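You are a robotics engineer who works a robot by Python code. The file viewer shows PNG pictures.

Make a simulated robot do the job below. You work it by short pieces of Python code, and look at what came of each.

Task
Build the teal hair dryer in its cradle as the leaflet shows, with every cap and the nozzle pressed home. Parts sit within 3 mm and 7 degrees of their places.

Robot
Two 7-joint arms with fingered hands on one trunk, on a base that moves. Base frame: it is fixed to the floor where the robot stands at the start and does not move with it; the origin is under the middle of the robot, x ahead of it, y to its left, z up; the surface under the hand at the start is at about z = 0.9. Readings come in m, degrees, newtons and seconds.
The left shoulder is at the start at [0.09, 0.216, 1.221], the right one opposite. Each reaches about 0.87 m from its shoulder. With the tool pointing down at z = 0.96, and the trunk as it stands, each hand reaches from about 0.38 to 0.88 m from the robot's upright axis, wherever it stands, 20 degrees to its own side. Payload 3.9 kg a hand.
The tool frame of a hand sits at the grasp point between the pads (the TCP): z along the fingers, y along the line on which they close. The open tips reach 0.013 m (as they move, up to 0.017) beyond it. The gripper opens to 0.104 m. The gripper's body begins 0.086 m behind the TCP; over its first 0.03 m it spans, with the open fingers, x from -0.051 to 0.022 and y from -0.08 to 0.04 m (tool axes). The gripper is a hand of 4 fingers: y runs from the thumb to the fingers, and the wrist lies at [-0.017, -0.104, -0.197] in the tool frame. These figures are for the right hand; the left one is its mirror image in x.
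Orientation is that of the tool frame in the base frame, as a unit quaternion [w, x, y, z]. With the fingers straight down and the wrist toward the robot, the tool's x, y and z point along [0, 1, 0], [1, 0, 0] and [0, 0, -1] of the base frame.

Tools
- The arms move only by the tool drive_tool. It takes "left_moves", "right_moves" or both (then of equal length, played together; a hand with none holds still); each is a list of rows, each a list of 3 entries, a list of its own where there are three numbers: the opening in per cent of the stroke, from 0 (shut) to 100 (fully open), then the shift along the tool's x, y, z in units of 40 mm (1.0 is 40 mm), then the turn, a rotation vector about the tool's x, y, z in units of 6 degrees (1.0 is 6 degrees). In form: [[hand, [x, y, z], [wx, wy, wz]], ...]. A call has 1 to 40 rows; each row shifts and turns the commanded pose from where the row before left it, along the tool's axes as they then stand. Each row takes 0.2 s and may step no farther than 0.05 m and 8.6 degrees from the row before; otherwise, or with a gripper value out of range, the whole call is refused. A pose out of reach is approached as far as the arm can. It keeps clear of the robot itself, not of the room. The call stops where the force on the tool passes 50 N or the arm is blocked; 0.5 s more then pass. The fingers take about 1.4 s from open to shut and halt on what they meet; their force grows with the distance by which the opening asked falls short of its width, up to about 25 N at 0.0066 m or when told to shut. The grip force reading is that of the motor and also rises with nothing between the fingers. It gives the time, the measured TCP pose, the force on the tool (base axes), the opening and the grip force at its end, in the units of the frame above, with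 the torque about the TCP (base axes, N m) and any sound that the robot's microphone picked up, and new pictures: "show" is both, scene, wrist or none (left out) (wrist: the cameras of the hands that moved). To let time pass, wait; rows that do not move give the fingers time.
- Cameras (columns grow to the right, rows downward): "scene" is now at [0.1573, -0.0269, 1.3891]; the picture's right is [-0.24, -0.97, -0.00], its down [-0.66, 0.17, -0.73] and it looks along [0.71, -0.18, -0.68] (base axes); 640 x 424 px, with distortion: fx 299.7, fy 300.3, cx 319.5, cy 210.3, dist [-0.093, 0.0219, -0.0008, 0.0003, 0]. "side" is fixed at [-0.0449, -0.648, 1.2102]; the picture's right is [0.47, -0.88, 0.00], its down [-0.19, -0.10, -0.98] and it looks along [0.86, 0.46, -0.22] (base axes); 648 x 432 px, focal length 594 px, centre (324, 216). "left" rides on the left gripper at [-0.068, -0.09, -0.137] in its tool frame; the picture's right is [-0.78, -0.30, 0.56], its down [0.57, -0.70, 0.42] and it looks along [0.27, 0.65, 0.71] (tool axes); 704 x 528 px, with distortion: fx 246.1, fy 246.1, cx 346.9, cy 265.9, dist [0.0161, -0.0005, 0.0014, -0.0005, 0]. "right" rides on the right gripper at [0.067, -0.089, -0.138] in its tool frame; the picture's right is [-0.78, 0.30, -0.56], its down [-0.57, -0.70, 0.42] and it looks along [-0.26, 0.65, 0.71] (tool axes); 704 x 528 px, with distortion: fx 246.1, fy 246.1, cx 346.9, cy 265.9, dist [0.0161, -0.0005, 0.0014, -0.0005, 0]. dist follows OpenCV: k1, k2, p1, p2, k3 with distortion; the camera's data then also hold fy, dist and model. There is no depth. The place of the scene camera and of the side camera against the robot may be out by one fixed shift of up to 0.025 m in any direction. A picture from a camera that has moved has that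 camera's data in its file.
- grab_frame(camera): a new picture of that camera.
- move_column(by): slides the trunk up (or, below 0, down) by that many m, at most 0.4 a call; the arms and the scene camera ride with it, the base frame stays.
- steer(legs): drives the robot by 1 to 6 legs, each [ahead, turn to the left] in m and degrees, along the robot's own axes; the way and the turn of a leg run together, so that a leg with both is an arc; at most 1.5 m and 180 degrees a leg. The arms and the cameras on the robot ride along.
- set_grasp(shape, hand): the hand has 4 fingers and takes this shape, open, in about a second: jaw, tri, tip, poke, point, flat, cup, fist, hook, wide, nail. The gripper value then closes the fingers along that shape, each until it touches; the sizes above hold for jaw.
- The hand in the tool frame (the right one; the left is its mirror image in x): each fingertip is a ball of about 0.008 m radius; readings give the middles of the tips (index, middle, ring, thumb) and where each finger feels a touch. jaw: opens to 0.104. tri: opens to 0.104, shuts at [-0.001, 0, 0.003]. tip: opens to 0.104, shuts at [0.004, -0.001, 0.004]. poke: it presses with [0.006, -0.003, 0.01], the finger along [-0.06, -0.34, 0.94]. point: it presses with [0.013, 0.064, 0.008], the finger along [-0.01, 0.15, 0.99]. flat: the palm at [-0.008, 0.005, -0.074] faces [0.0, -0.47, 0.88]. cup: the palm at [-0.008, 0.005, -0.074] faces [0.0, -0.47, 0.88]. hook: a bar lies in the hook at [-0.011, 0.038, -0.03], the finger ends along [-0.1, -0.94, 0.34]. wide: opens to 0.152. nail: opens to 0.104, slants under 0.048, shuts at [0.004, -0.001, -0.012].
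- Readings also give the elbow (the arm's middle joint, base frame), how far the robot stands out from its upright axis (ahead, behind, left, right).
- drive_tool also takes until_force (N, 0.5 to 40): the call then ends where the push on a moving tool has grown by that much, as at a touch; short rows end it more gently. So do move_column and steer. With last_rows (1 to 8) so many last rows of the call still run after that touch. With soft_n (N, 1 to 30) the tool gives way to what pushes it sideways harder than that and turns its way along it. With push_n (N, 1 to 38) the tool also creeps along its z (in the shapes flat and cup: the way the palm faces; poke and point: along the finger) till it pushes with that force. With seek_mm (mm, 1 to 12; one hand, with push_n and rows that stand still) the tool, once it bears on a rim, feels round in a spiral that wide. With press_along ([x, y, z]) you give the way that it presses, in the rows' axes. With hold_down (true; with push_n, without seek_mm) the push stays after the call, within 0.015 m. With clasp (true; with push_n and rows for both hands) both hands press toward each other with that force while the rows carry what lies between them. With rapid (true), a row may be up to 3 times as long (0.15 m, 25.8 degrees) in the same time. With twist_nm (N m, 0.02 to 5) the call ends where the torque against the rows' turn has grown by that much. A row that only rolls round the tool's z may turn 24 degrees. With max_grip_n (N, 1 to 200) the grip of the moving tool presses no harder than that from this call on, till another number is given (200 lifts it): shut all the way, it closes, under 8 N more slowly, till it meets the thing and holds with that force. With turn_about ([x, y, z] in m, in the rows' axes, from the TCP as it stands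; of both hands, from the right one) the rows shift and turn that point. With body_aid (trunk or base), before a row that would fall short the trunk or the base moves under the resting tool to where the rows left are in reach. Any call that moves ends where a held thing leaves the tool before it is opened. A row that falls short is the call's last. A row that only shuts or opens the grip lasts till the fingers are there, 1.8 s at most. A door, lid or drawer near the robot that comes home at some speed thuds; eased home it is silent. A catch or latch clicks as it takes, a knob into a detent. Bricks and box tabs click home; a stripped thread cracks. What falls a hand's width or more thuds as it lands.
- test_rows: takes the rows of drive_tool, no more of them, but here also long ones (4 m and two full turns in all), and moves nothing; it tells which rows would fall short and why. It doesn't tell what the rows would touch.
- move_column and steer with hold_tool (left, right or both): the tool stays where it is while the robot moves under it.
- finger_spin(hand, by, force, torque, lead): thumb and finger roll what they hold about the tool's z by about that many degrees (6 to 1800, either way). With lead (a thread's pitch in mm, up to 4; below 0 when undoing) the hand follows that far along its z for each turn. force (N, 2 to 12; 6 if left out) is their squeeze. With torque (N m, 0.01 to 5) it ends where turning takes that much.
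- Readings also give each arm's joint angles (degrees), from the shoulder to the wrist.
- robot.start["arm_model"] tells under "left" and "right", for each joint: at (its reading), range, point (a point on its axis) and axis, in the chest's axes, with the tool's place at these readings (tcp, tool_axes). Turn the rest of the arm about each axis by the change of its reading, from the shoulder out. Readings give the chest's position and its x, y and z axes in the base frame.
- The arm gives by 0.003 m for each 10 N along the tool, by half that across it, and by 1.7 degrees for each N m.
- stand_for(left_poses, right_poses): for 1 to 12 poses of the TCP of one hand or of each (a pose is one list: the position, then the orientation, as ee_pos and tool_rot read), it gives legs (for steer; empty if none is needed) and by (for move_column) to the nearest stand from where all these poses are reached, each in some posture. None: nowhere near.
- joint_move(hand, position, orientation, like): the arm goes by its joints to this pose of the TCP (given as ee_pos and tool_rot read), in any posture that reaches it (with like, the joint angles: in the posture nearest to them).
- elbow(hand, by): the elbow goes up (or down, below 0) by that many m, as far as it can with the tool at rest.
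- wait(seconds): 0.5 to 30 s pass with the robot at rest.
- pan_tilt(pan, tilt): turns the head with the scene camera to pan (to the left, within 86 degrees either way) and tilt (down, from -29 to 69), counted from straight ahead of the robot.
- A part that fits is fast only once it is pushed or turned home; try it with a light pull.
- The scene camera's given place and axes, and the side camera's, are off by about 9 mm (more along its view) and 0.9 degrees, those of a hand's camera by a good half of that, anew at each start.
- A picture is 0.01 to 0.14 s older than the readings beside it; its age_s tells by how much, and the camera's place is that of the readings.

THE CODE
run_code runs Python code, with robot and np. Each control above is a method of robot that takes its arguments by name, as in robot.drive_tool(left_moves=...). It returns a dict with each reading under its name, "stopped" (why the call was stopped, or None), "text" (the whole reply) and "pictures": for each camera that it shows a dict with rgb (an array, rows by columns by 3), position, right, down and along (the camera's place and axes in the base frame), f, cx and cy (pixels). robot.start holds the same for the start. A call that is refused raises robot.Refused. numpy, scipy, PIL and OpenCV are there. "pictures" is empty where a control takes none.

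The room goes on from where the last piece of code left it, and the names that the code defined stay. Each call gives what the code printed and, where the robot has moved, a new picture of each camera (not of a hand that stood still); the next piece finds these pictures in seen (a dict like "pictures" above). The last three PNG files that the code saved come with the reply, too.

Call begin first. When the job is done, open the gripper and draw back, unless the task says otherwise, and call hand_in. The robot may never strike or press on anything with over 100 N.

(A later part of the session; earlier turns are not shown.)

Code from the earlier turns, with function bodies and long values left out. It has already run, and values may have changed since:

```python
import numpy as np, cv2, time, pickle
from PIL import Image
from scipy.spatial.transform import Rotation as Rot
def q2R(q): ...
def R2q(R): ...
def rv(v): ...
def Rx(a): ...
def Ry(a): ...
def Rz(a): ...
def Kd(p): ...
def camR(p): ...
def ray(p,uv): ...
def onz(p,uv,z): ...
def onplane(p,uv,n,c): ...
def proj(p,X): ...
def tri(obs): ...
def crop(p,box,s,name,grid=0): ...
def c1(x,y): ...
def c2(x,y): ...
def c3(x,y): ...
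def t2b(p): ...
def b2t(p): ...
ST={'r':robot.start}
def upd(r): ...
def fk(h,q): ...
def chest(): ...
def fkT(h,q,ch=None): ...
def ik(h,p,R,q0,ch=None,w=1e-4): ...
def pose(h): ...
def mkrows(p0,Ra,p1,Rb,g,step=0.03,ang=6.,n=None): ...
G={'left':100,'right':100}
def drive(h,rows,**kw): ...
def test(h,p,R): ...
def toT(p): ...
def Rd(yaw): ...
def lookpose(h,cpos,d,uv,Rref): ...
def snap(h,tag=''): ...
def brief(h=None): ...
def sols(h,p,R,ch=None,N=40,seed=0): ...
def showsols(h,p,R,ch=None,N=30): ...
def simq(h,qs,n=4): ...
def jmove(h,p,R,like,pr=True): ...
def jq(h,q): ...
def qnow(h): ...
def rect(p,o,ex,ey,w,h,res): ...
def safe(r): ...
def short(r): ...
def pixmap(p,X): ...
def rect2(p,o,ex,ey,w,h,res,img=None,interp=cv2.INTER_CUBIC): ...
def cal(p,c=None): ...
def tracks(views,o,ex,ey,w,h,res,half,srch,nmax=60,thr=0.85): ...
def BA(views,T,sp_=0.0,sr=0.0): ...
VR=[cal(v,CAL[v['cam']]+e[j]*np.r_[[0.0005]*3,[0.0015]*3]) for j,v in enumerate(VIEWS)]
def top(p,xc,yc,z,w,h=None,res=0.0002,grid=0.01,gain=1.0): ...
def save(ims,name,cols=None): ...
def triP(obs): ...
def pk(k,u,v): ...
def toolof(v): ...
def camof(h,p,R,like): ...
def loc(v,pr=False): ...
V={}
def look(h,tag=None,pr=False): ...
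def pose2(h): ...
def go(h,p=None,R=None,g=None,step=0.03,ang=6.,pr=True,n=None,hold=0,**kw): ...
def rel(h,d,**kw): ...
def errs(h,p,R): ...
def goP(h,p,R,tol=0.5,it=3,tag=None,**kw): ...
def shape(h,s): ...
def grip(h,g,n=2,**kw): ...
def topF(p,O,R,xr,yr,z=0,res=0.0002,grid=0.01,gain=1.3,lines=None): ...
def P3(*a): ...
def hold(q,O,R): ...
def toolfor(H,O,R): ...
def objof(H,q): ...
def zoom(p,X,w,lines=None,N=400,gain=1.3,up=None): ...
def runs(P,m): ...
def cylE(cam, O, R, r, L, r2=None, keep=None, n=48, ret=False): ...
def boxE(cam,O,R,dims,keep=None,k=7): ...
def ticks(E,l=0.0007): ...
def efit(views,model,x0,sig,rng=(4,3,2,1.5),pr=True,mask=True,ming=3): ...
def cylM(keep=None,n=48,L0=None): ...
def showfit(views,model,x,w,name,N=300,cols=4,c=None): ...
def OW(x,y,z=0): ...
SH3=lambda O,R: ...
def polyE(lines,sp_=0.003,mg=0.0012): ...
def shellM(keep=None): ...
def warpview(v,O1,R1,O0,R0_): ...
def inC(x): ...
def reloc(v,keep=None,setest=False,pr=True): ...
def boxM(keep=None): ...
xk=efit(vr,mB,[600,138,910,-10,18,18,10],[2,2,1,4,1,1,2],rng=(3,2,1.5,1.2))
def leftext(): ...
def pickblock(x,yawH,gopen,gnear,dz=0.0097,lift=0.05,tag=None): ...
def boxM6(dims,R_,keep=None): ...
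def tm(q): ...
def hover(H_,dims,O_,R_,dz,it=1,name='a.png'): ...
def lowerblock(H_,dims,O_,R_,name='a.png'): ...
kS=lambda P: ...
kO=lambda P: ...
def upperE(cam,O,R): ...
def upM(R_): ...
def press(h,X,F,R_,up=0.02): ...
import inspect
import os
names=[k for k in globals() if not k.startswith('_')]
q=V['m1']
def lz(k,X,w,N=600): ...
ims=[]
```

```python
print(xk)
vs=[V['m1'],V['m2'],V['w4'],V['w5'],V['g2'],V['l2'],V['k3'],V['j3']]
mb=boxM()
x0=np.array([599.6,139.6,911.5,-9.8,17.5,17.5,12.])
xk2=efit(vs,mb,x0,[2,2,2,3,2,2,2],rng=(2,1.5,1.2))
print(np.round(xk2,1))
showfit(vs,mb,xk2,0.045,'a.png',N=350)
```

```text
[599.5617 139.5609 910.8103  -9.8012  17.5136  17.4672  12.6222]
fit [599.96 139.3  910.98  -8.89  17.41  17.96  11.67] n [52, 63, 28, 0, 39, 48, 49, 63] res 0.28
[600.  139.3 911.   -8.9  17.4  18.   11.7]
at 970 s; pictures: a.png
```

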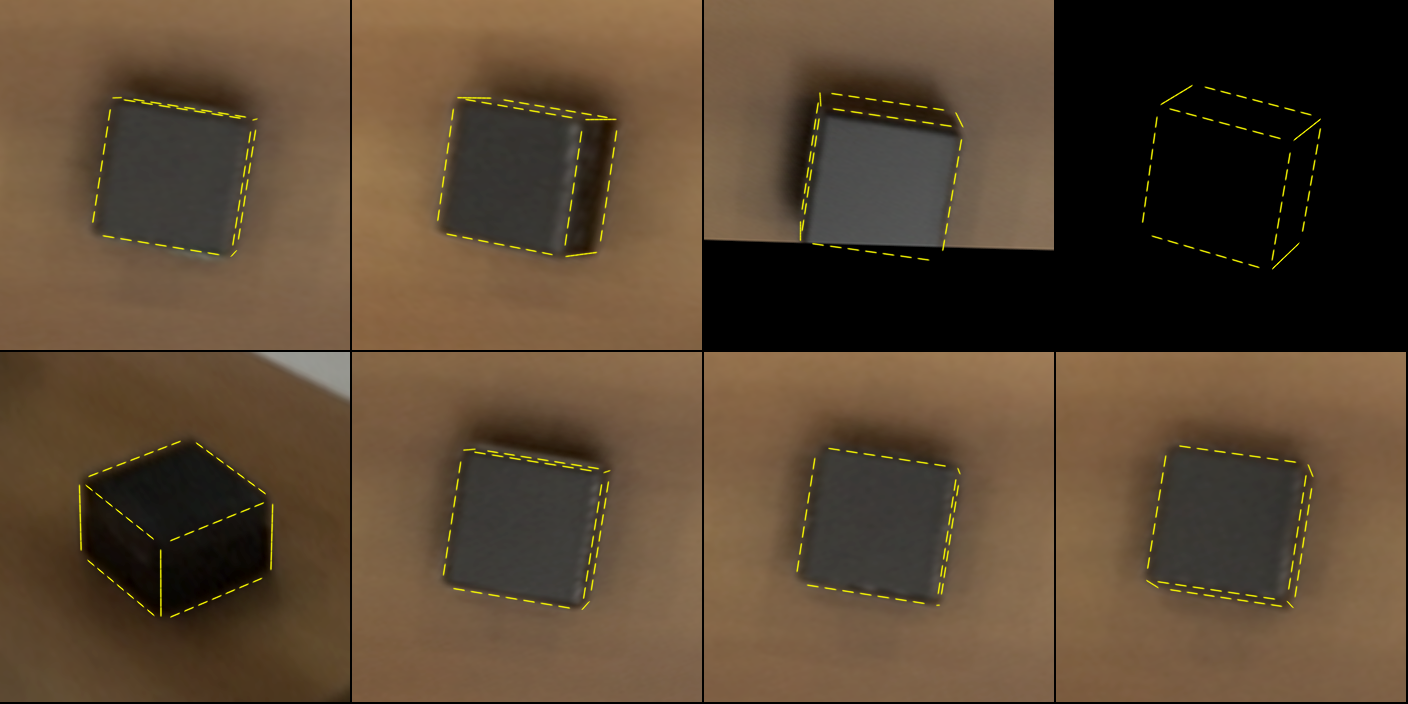

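```python
r=ST['r'];print(r['text'])
```

```text
clock: 969.9
left_ee_pos: [0.8136, -0.2745, 1.0209]
left_tool_rot: [0.0, 0.918, 0.396, 0.001]
left_contact_force: [0.5, -0.9, -0.2]
left_moment: [0.03, 0.0, 0.02]
left_width: 0.0333
left_finger_force: 0.1
left_shape: tri
left_fingertips: [[-0.0094, 0.0249, 0.0038], [0.011, 0.0257, 0.0043], [0.0302, -0.0073, -0.0547], [0.0003, -0.0262, 0.0027]]
left_joint angles: [16.4, 15.3, -4.8, 116.3, 10.4, -93.6, 14.4]
left_elbow: [0.5578, 0.0165, 1.0115]
right_ee_pos: [0.5222, -0.4935, 1.0694]
right_tool_rot: [0.0, 0.787, 0.618, -0.003]
right_contact_force: [-0.8, -0.4, -0.5]
right_moment: [-0.01, 0.0, -0.01]
right_width: 0.0
right_finger_force: 25.0
right_shape: jaw
right_fingertips: [[0.007, 0.005, 0.0046], [-0.0113, 0.0041, 0.0037], [-0.0298, 0.005, 0.0002], [-0.0015, 0.0001, 0.0015]]
right_joint angles: [30.3, 53.4, -32.5, 133.9, 46.2, -81.2, 36.1]
right_elbow: [0.0939, -0.537, 1.1357]
right joints allow a turn about the tool's z of: [110.0, -220.0]
trunk travel left (down, up): [-0.727, 0.213]
robot x, y, heading: [0.2222, -0.0697, -42.7]
stands out: [0.636, 0.236, 0.353, 0.507]
chest position: [0.2245, -0.07, 1.2737]
chest axes: [[0.735, -0.6781, -0.0001], [0.6781, 0.735, -0.0002], [0.0002, 0.0, 1.0]]
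head pan, tilt: [17.9, 41.9]
at 970 s; pictures: none, as the robot has not moved
```

```python
go('right',(0.73,-0.08,1.08),Rd(25),step=0.02)
go('left',(0.70,0.25,1.05),Rd(-5),step=0.02)
go('left',(0.602,0.141,1.0),Rd(-9),step=0.02)
q=goP('left',P3(600.5,138.5,945),Rd(-9),it=1,step=0.012,tag='m3')
xk3=efit([tm(q)],mb,xk2,[1.5,1.5,.2,3,.2,.2,.2],rng=(2,1.5,1.2))
showfit([q],mb,xk3,0.07,'a.png',N=600)
```

```text
right p [ 0.7317 -0.0786  1.0809] y [0.904 0.427 0.   ] z [ 0.  0. -1.] F [ 0.4 -0.1  0.4] M [-0.02 -0.01 -0.01] w 0.0 g 24.5 elb [ 0.4  -0.36  1.16] q [ 22  62 -20 133  54 -77  31]
left p [0.7006 0.2481 1.0505] y [ 0.997 -0.083  0.004] z [ 0.004  0.    -1.   ] F [ 0.1 -0.1  0.8] M [ 0.02  0.03 -0.01] w 0.0333 g 0.1 elb [0.37 0.38 1.  ] q [  13   13  -22  132    3 -104   25]
left p [0.6009 0.1414 0.9987] y [ 0.987 -0.159 -0.002] z [-0.002  0.001 -1.   ] F [-0.6 -0.3  0.5] M [0.01 0.01 0.02] w 0.0333 g 0.0 elb [0.31 0.37 0.99] q [   1   13  -50  137  -15 -100   36]
left at [601.1 138.4 944.8] err [-0.6  0.1  0.2] [-0.08 -0.18  0.19] it 0 n 185 F [0.1 0.6 0.9] w 0.0333 elb [0.28 0.39 0.99]
fit [599.03 139.52 910.96  -7.48  17.38  17.85  11.64] n [31] res 0.14
at 977 s; pictures: scene, right, left, side
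```

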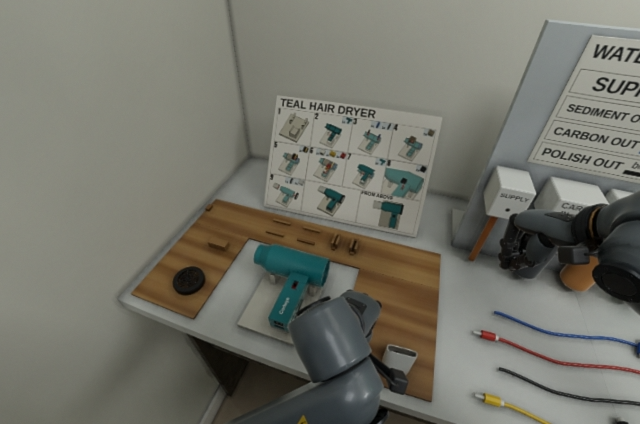

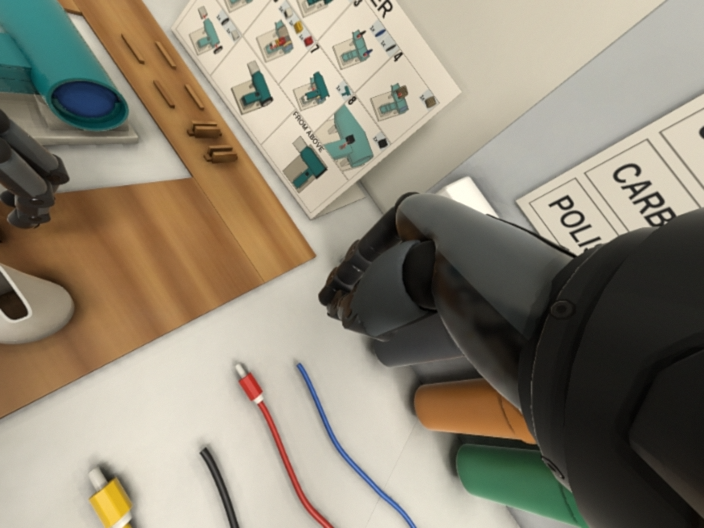

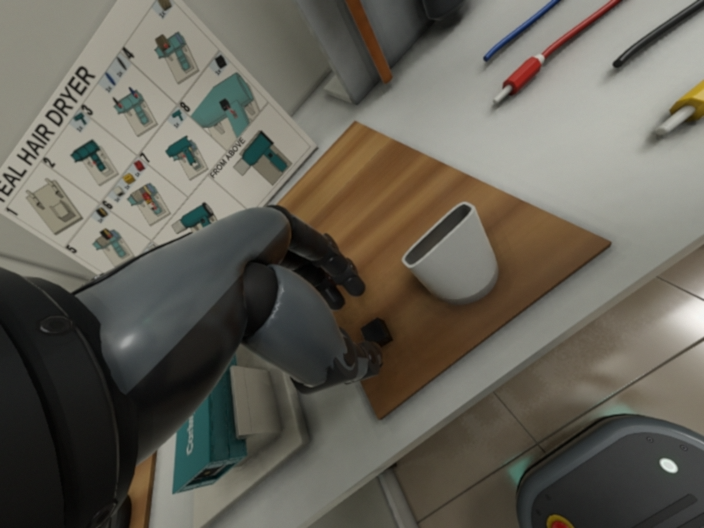

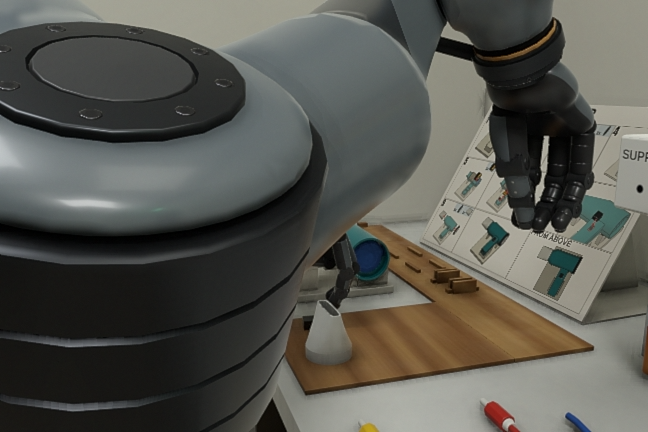

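View /workdir/runs/start0/a.png

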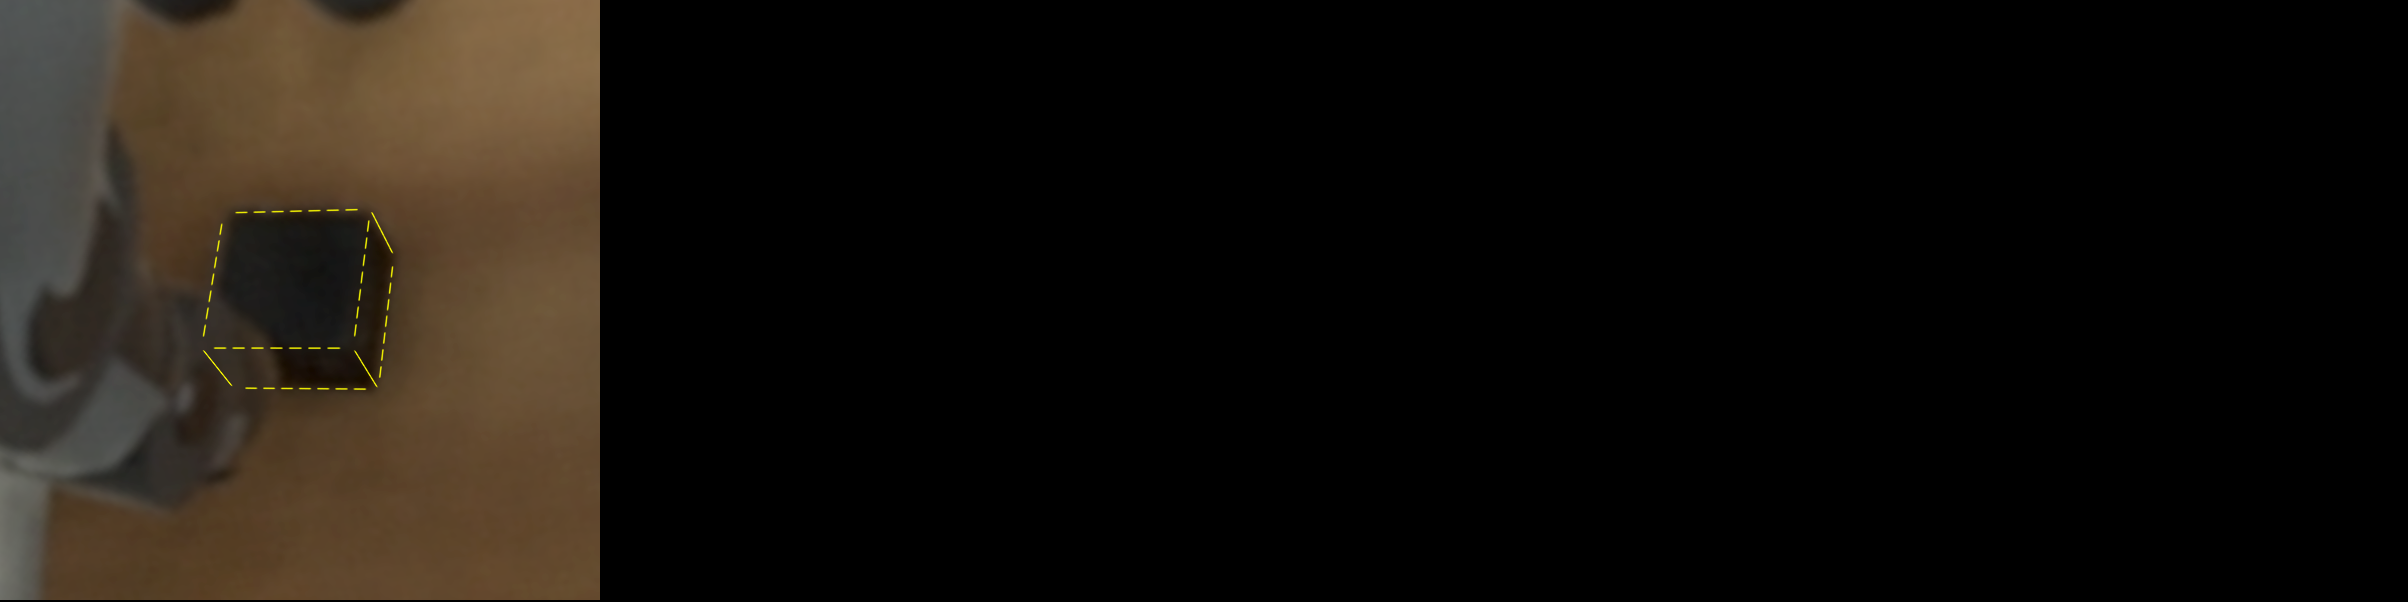

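```python
xk=np.array([599.4,139.4,911.0,-9.0,17.6,17.6,11.8])
R_=Rd(-9);pg=xk[:3]/1000+[0,0,0.0074]-R_[:,0]*0.0012+R_[:,1]*0.0008
r=go('left',pg+[0,0,0.004],R_,step=0.005,until_force=3,pr=False)
q=goP('left',pg,R_,it=2,until_force=3);V['m4']=q
x4=efit([tm(q)],mb,xk,[1.5,1.5,.2,3,.2,.2,.2],rng=(2,1.5,1.2))
G['left']=21;drive('left',[[21,[0,0,0],[0,0,0]]]*2)
q1=look('left')
grip('left',0,max_grip_n=7)
q=look('left','m5');print(ST['r'].get('left_touch'),ST['r']['left_fingertips'])
HK=hold(q,xk[:3]/1000,Rz(xk[3]))
x5=efit([tm(q)],mb,xk,[1.5,1.5,.2,3,.2,.2,.2],rng=(2,1.5,1.2))
save([zoom(v,xk[:3]/1000,0.06,ticks(mb(v['position'],x)),450,gain=1.8) for v,x in [(V['m4'],x4),(q1,x4),(q,x5)]],'b.png')
```

```text
left p [0.6001 0.1371 0.9197] y [ 0.989 -0.151  0.005] z [ 0.004 -0.005 -1.   ] F [-0.7 -0.4  0.7] M [-0.01  0.03  0.02] w 0.0338 g 0.0 elb [0.26 0.4  0.99] q [ -6  18 -52 130 -18 -84  42]
  >> stopped in row 1 (left hand): the force on the tool changed by as much as was asked; the commanded pose now lies on the row's line, as far along as the tool got ['left_touch: [-, -, -, [-0.0044, -0.0296, 0.0127]]', "stopped in row 1 (left hand): the force on the tool changed by as much as was asked; the commanded pose now lies on the row's line, as far along as the tool got"]
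left at [599.3 137.8 919.1] err [ 0.7  0.2 -0.7] [ 0.2   0.21 -0.35] it 0 n 184 F [-0.7 -0.4  0.7] w 0.0338 elb [0.26 0.4  0.99]
fit [599.05 139.52 910.99  -9.76  17.58  17.54  11.78] n [26] res 0.11
left p [0.6002 0.1371 0.9197] y [ 0.989 -0.151  0.005] z [ 0.004 -0.005 -1.   ] F [-1.2  0.4  0.2] M [-0.03  0.    0.  ] w 0.0131 g 6.4 elb [0.26 0.4  0.99] q [ -6  18 -52 130 -18 -84  42]
  >> None ['left_touch: [[-0.0062, 0.0093, 0.0042], [0.0115, 0.0092, 0.0037], -, [0.0, -0.0101, 0.0029]]']
  tips [[-7, 15, 4], [11, 15, 4], [29, -6, -56], [0, -16, 3]]
[[-0.0062, 0.0093, 0.0042], [0.0115, 0.0092, 0.0037], None, [0.0, -0.0101, 0.0029]] [[-0.0074, 0.0154, 0.004], [0.0112, 0.0147, 0.0042], [0.0294, -0.0061, -0.0557], [-0.0002, -0.0162, 0.0029]]
fit [598.72 139.81 911.    -8.61  17.61  17.6   11.8 ] n [13] res 0.07
at 981 s; pictures: scene, left, side, b.png
```

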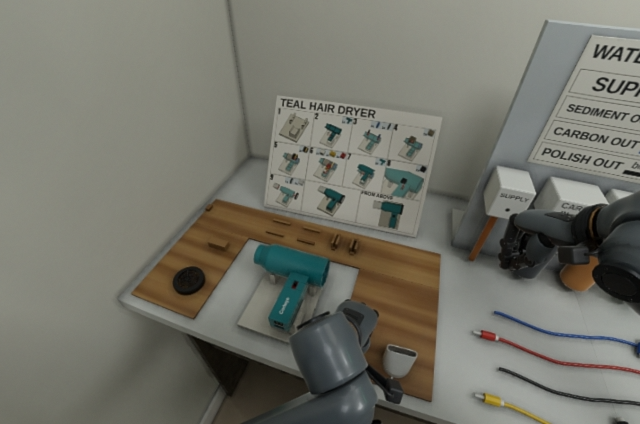

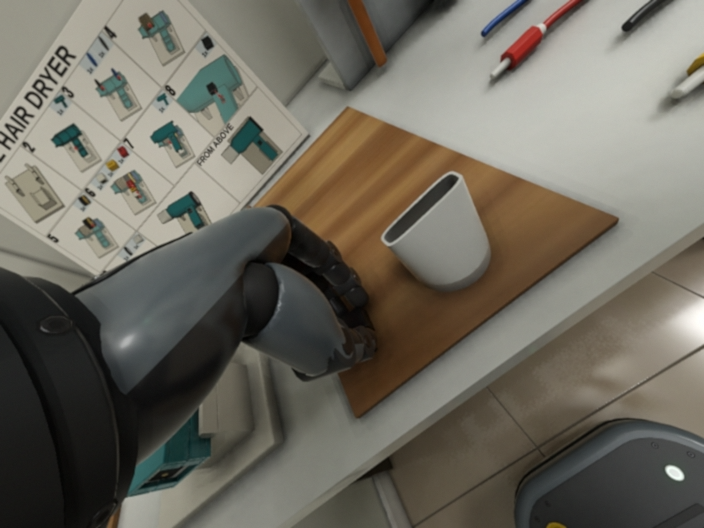

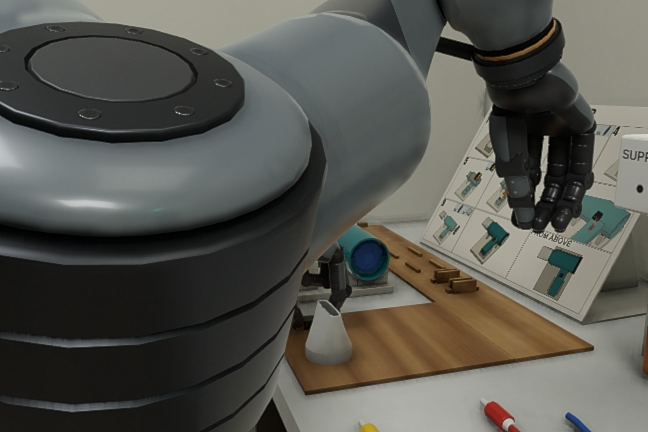

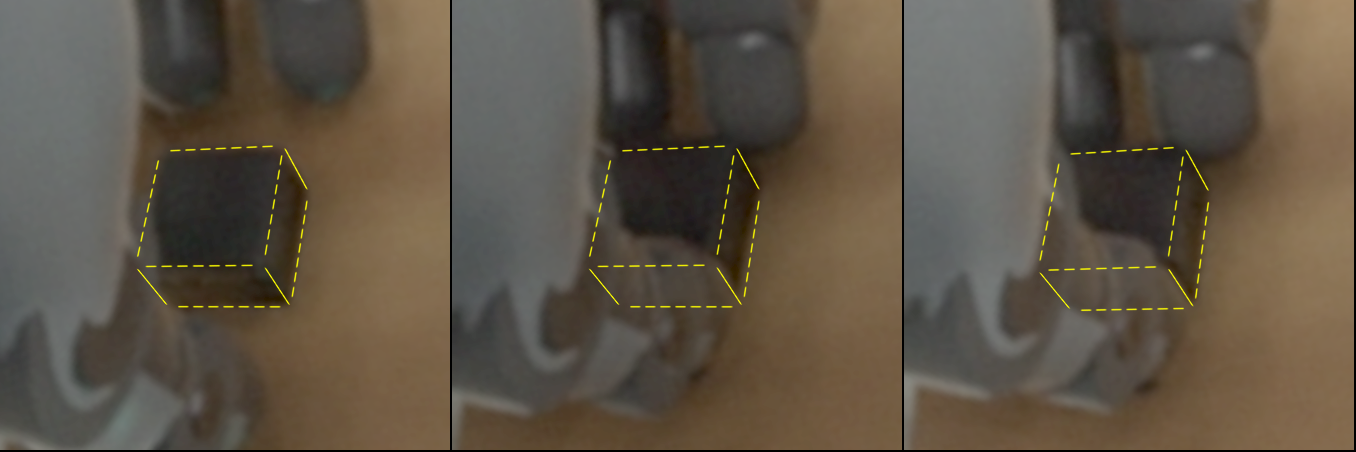

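```python
HK=hold(V['m5'],x5[:3]/1000,Rz(-8.9));print(np.round(HK[0]*1000,1))
rel('left',[0,0,0.03],step=0.006,pr=False);rel('left',[0.01,0.02,0.07],step=0.015)
go('left',P3(659.8,273.5,1020),Rd(-1),step=0.015)
q=goP('left',P3(660.3,273.5,1003),Rd(-1),it=1,step=0.008,tag='m6')
print(ST['r'].get('left_touch'))
print(np.round(V['j3']['tp'],3),np.round(V['j3']['tR'],2))
```

```text
[ 2.  -0.8  8.3]
left p [0.6079 0.1582 1.0172] y [ 0.989 -0.151  0.002] z [ 0.002 -0.001 -1.   ] F [ 0.9 -0.4  0. ] M [0.   0.03 0.02] w 0.0138 g 5.2 elb [0.31 0.37 0.99] q [   3   12  -46  140  -13 -103   34]
  >> None ['left_touch: [[-0.0059, 0.0094, 0.0045], [0.0107, 0.0082, 0.0039], -, [0.0002, -0.0089, 0.0028]]']
left p [0.6619 0.274  1.0207] y [ 1.    -0.023  0.   ] z [ 0.    -0.004 -1.   ] F [-0.6 -0.6  1.2] M [-0.01  0.01  0.  ] w 0.0138 g 5.0 elb [0.31 0.4  0.99] q [   2   16  -23  139    0 -100   27]
  >> None ['left_touch: [[-0.0066, 0.0099, 0.0037], [0.0105, 0.0078, 0.0048], -, [0.0001, -0.0086, 0.0025]]']
left at [ 660.2  272.8 1004.7] err [ 0.1  0.7 -1.7] [ 0.16  0.02 -0.19] it 0 n 175 F [0.3 0.1 0.6] w 0.012 elb [0.3  0.4  0.99]
[[-0.0057, 0.0092, 0.0035], [0.0107, 0.0082, 0.0038], None, [0.0005, -0.0098, 0.0029]]
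[0.681 0.12  1.005] [[-0.58  0.82 -0.  ]
 [ 0.82  0.58 -0.  ]
 [-0.   -0.   -1.  ]]
at 987 s; pictures: scene, left, side
```

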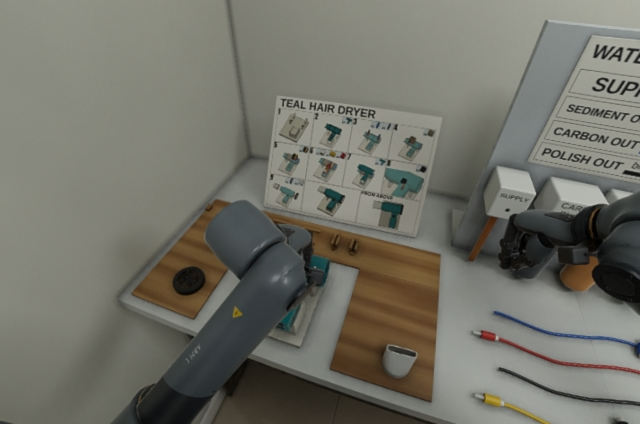

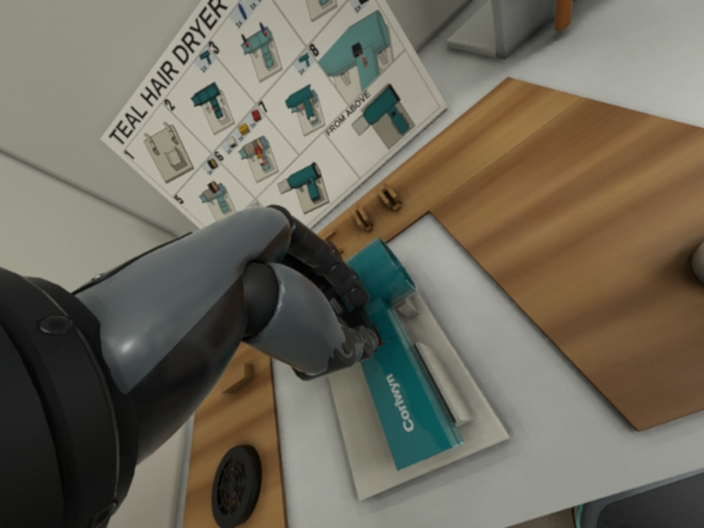

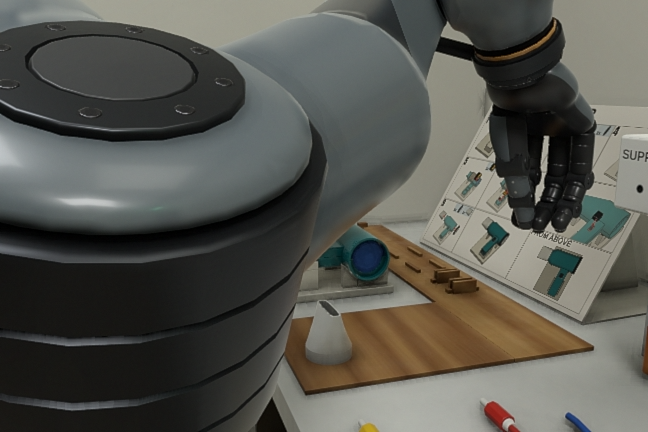

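```python
go('right',(0.73,0.02,1.05),Rd(35),step=0.02,pr=False)
go('right',(0.755,0.145,0.975),Rd(45),step=0.015,until_force=5)
qr=look('right','m7');ql=look('left','m8')
O2,R2=objof(HK,ql);print(np.round(O2*1000,1))
m6=boxM6([17.6,17.6,11.8],Rz(-1))
x0=np.r_[O2*1000,0,0,0]
LV=P3(659.8,275.9,972)
def lev(cam): return ticks(boxE(cam,LV,Rz(-1),P3(5,5,7)))
save([zoom(v,P3(660,276,986),0.06,L,500,gain=2.0) for v in (qr,ql) for L in (ticks(m6(v['position'],x0))+lev(v['position']),None)],'b.png',2)
```

```text
right p [0.7569 0.1448 0.977 ] y [0.706 0.709 0.   ] z [ 0.  0. -1.] F [-0.3  0.6 -0.2] M [-0.01  0.   -0.01] w 0.0 g 24.7 elb [ 0.5  -0.22  1.1 ] q [ 41  32 -52 109  38 -68  26]
  >> None ['left_touch: [[-0.0054, 0.0093, 0.0036], [0.0113, 0.008, 0.0039], -, [0.0007, -0.0092, 0.0025]]']
[659.4 274.9 995.3]
at 995 s; pictures: scene, right, side, b.png
```

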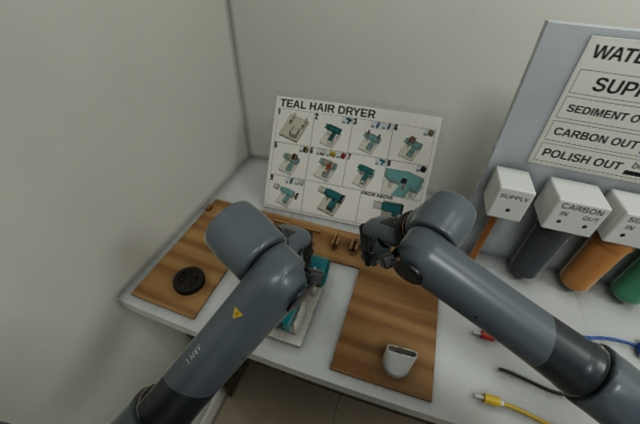

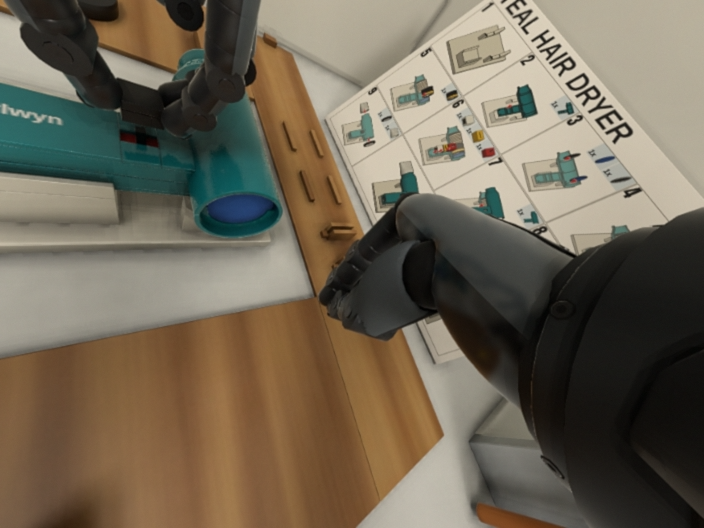

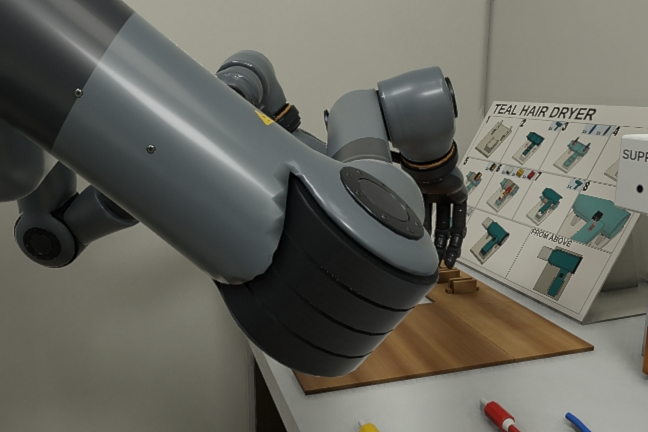

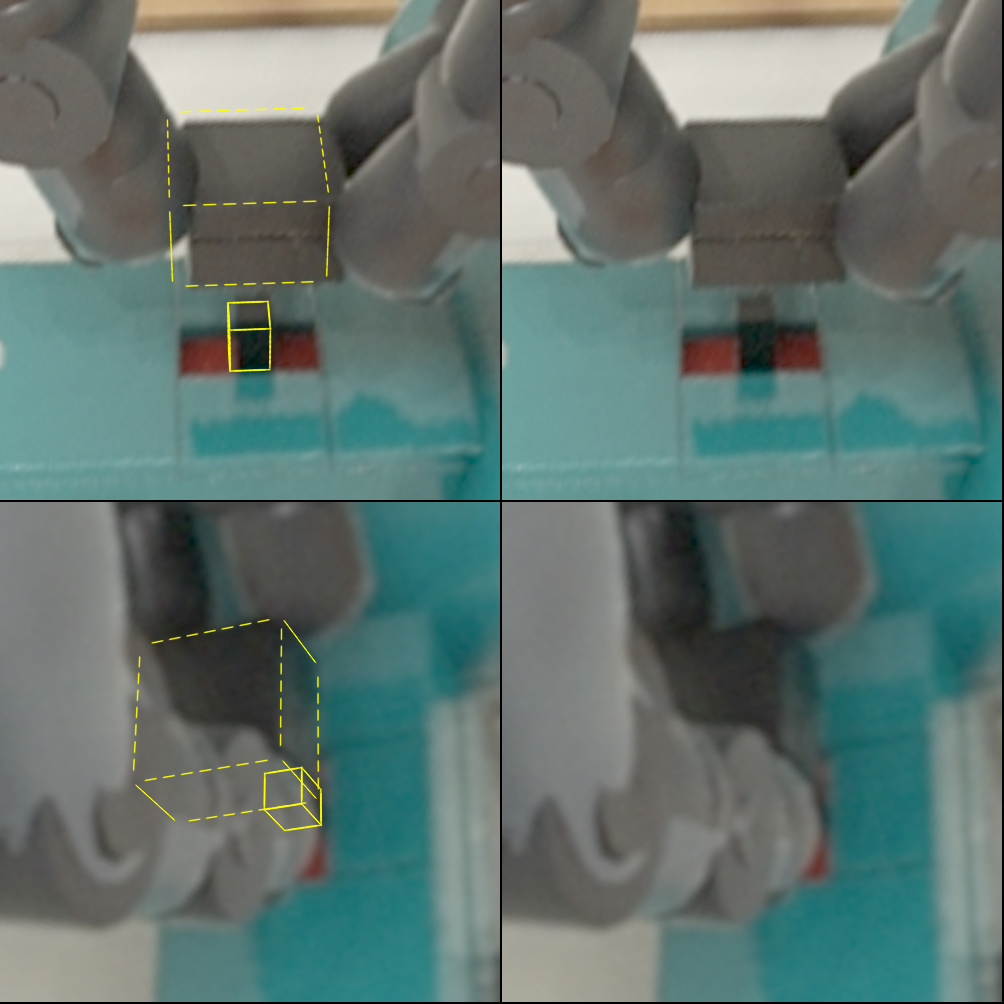

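```python
def capfit(qr,ql,H,pr=True):
    O2,R2=objof(H,ql);x0=np.r_[O2*1000,np.degrees(Rot.from_matrix(R2@Rz(-1).T).as_rotvec())]
    xl=efit([tm(ql)],m6,x0,[.7,.7,.3,1,1,2],rng=(1.5,1.2),pr=False)
    xr=efit([qr],m6,x0+[1.5,0,0,0,0,1],[1.5,1.0,.4,2,2,2],rng=(2,1.5,1.2),pr=False)
    print('pred',np.round(x0,1),'\nleft',np.round(xl,1),'\nright',np.round(xr,1));return xl,xr
xl,xr=capfit(qr,ql,HK)
ml=boxM();xv0=np.array([660.3,275.9,971.5,-1,5,5,8.])
xv=efit([qr],ml,xv0,[1,.3,.5,.5,.3,.3,.5],rng=(1.5,1.2))
xv2=efit([qr,V['l1'],V['l2'],V['l3'],V['l4'],V['m1'],V['m2']],ml,xv0,[1,1,.7,.5,.3,.3,.5],rng=(1.5,1.2))
save([zoom(qr,P3(660,276,984),0.045,L,600,gain=2.0) for L in (ticks(m6(qr['position'],xr))+ticks(ml(qr['position'],xv)),None)],'b.png',2)
showfit([qr,V['l1'],V['l2'],V['l3'],V['l4'],V['m1'],V['m2']],ml,xv2,0.03,'a.png')
```

```text
pred [659.4 274.9 995.3   0.    0.3  -0.1] 
left [659.5 275.  995.3   0.2   0.2   0. ] 
right [661.4 274.4 994.9  -6.8  -0.1   0.2]
fit [660.43 275.99 972.11  -1.15   4.76   5.07   8.72] n [46] res 0.11
fit [660.07 275.72 972.34  -6.93   4.9    6.1    7.59] n [35, 60, 57, 37, 51, 60, 63] res 0.32
at 995 s; pictures: b.png, a.png
```

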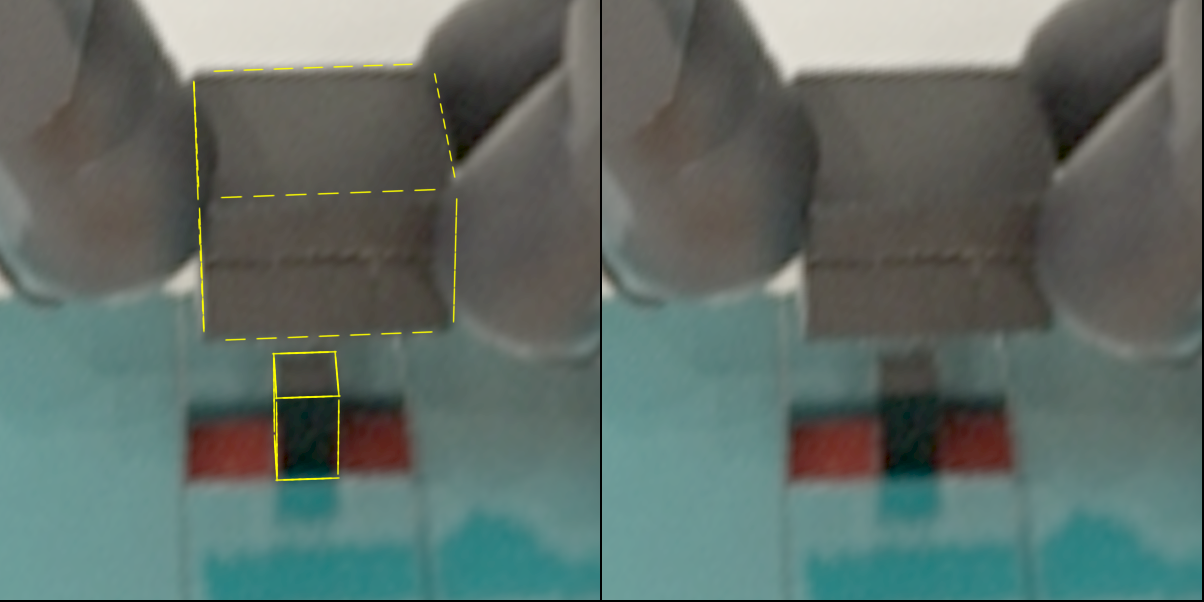

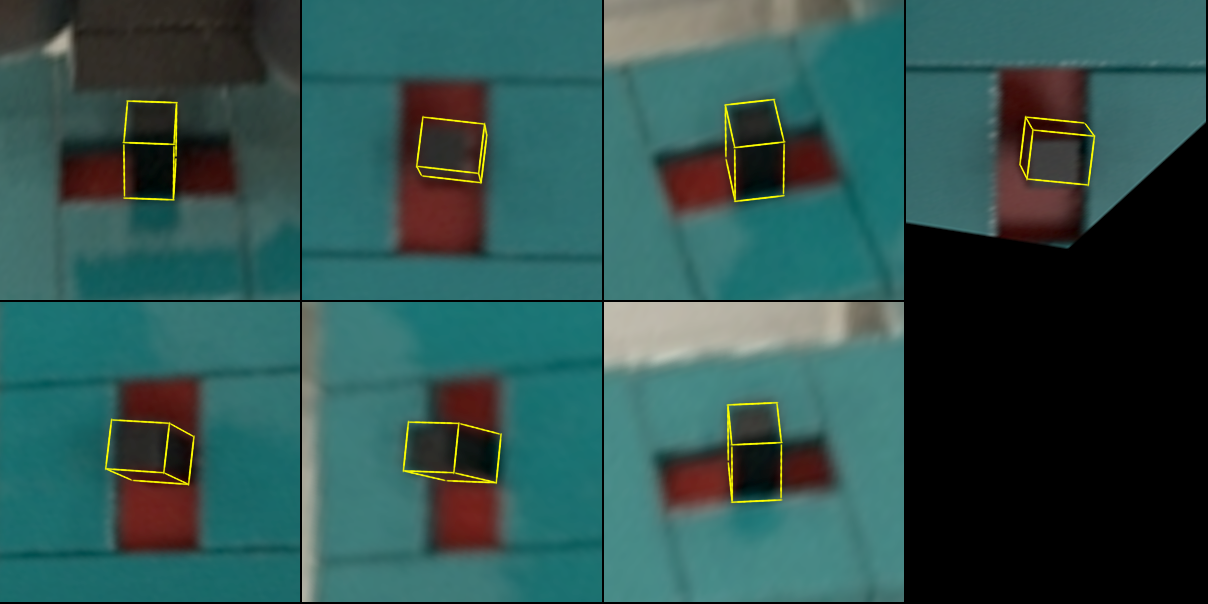

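```python
ims=[]
for k in ['w4','m1','m2','l2','k3','j3','m3','m4']:
    ims.append(topF(V[k],P3(599.6,139.4,917),Rz(-9),(-0.014,0.014),(-0.014,0.014),0,res=0.00008,grid=0.004,gain=2.0))
save(ims,'a.png',4)
```

```text
at 995 s; pictures: a.png
```

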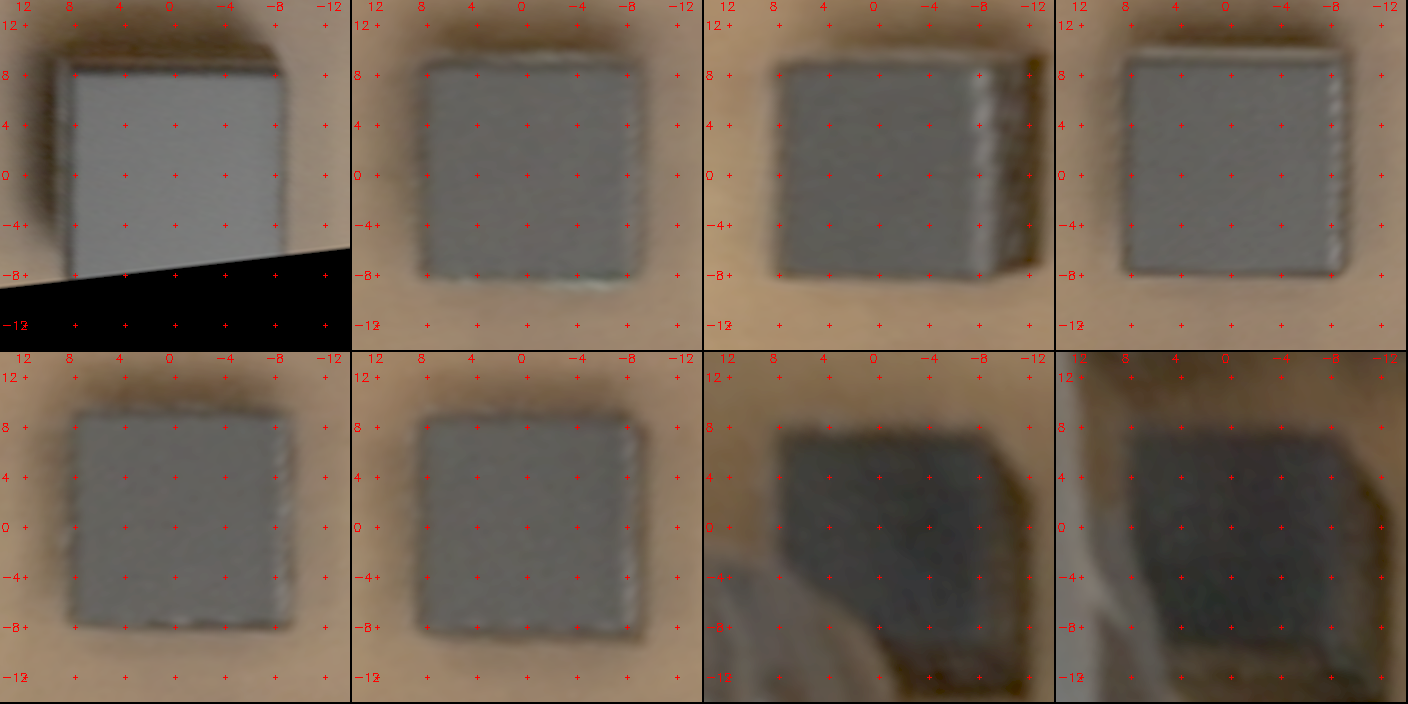

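```python
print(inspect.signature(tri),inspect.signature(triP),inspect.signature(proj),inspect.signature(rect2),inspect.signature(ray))
def tri2(obs):
    A=np.zeros((3,3));b=np.zeros(3)
    for v,uv in obs:
        d=np.array(ray(v,*uv)) if len(inspect.signature(ray).parameters)==3 else np.array(ray(v,uv))
        d=d.ravel()[-3:];d=d/np.linalg.norm(d);M=np.eye(3)-np.outer(d,d);A+=M;b+=M@v['position']
    return np.linalg.solve(A,b)
XA=tri2([(V['m6'],(385,112)),(V['m2'],(348,203))]);print(XA)
allv=[('VR%d'%i,v) for i,v in enumerate(VR)]+list(V.items())
c=[]
for k,v in allv:
    uv=np.array(proj(v,XA)).ravel()
    if 20<uv[0]<684 and 20<uv[1]<508 and (XA-v['position'])@v['along']>0: c.append((round(np.linalg.norm(XA-v['position']),3),k,np.round(uv)))
c.sort(key=lambda t:t[0]);print(c[:25])
```

```text
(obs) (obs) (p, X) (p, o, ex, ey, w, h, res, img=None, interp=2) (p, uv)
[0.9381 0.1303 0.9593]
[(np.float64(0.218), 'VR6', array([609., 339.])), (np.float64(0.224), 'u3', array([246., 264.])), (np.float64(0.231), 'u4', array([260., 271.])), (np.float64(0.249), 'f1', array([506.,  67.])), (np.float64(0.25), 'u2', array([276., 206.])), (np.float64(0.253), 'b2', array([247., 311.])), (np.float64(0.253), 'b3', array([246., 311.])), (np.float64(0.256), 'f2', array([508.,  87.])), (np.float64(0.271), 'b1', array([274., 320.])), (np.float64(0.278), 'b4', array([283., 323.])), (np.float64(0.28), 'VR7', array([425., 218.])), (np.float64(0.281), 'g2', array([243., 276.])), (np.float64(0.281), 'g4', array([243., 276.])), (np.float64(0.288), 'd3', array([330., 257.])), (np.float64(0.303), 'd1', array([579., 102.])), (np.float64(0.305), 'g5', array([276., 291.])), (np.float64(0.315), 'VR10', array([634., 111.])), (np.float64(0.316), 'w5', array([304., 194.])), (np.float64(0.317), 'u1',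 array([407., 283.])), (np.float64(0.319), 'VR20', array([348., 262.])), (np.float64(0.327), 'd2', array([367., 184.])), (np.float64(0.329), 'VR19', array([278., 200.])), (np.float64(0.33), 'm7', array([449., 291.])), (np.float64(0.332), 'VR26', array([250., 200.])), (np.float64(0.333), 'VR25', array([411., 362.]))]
at 995 s; pictures: none, as the robot has not moved
```

```python
XB=tri2([(V['m6'],(305,187)),(V['m2'],(301,130))]);XC=tri2([(V['m6'],(360,57)),(V['m2'],(393,175))]);X1=tri2([(V['m6'],(165,155)),(V['m7'],(478,48))])
print(XB,XC,X1)
n_=np.cross(XB-XA,X1-XA);n_/=np.linalg.norm(n_);ex=np.cross([0,0,1.],n_);ex/=np.linalg.norm(ex)
if ex[1]>0: ex=-ex
ey=np.cross(n_,ex)
if ey[2]>0: ey=-ey
print(n_,ex,ey)
def leaf(v,X,w,h,res=0.00015): return rect2(v,X-ex*w/2-ey*h/2,ex,ey,w,h,res)
D=dict(allv)
save([leaf(D[k],XA,0.11,0.08) for k in ['VR6','f1','VR7','d1']],'a.png',2)
def best(X,n=12):
    c=[]
    for k,v in allv:
        uv=np.array(proj(v,X)).ravel()
        if 30<uv[0]<674 and 30<uv[1]<498 and (X-v['position'])@v['along']>0: c.append((round(np.linalg.norm(X-v['position']),3),k))
    c.sort();return [k for d,k in c[:n]]
X9=XB-ex*0.092
save([leaf(D[k],X9,0.11,0.08,0.0003) for k in best(X9,16)],'b.png',4);print(best(X9,16))
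save([leaf(D[k],XB,0.11,0.08,0.0003) for k in best(XB,16)],'c.png',4);print(best(XB,16))
```

```text
[0.9408 0.2882 0.9564] [0.9771 0.1209 1.027 ] [1.0479 0.431  1.1   ]
[ 0.8133 -0.025  -0.5813] [-0.0307 -0.9995  0.    ] [-0.581   0.0178 -0.8137]
['e1', 'VR5', 'e2', 's3', 's4', 's1', 's5', 'f1', 'f2', 'VR10', 'VR11', 'VR2', 'd1', 'd2', 'w1', 's2']
['g2', 'g4', 'VR5', 'f1', 'e1', 'e2', 'f2', 'g5', 'd1', 'VR10', 'd3', 'd2', 'VR0', 'VR6', 'VR1', 's1']
at 995 s; pictures: a.png, b.png, c.png
```

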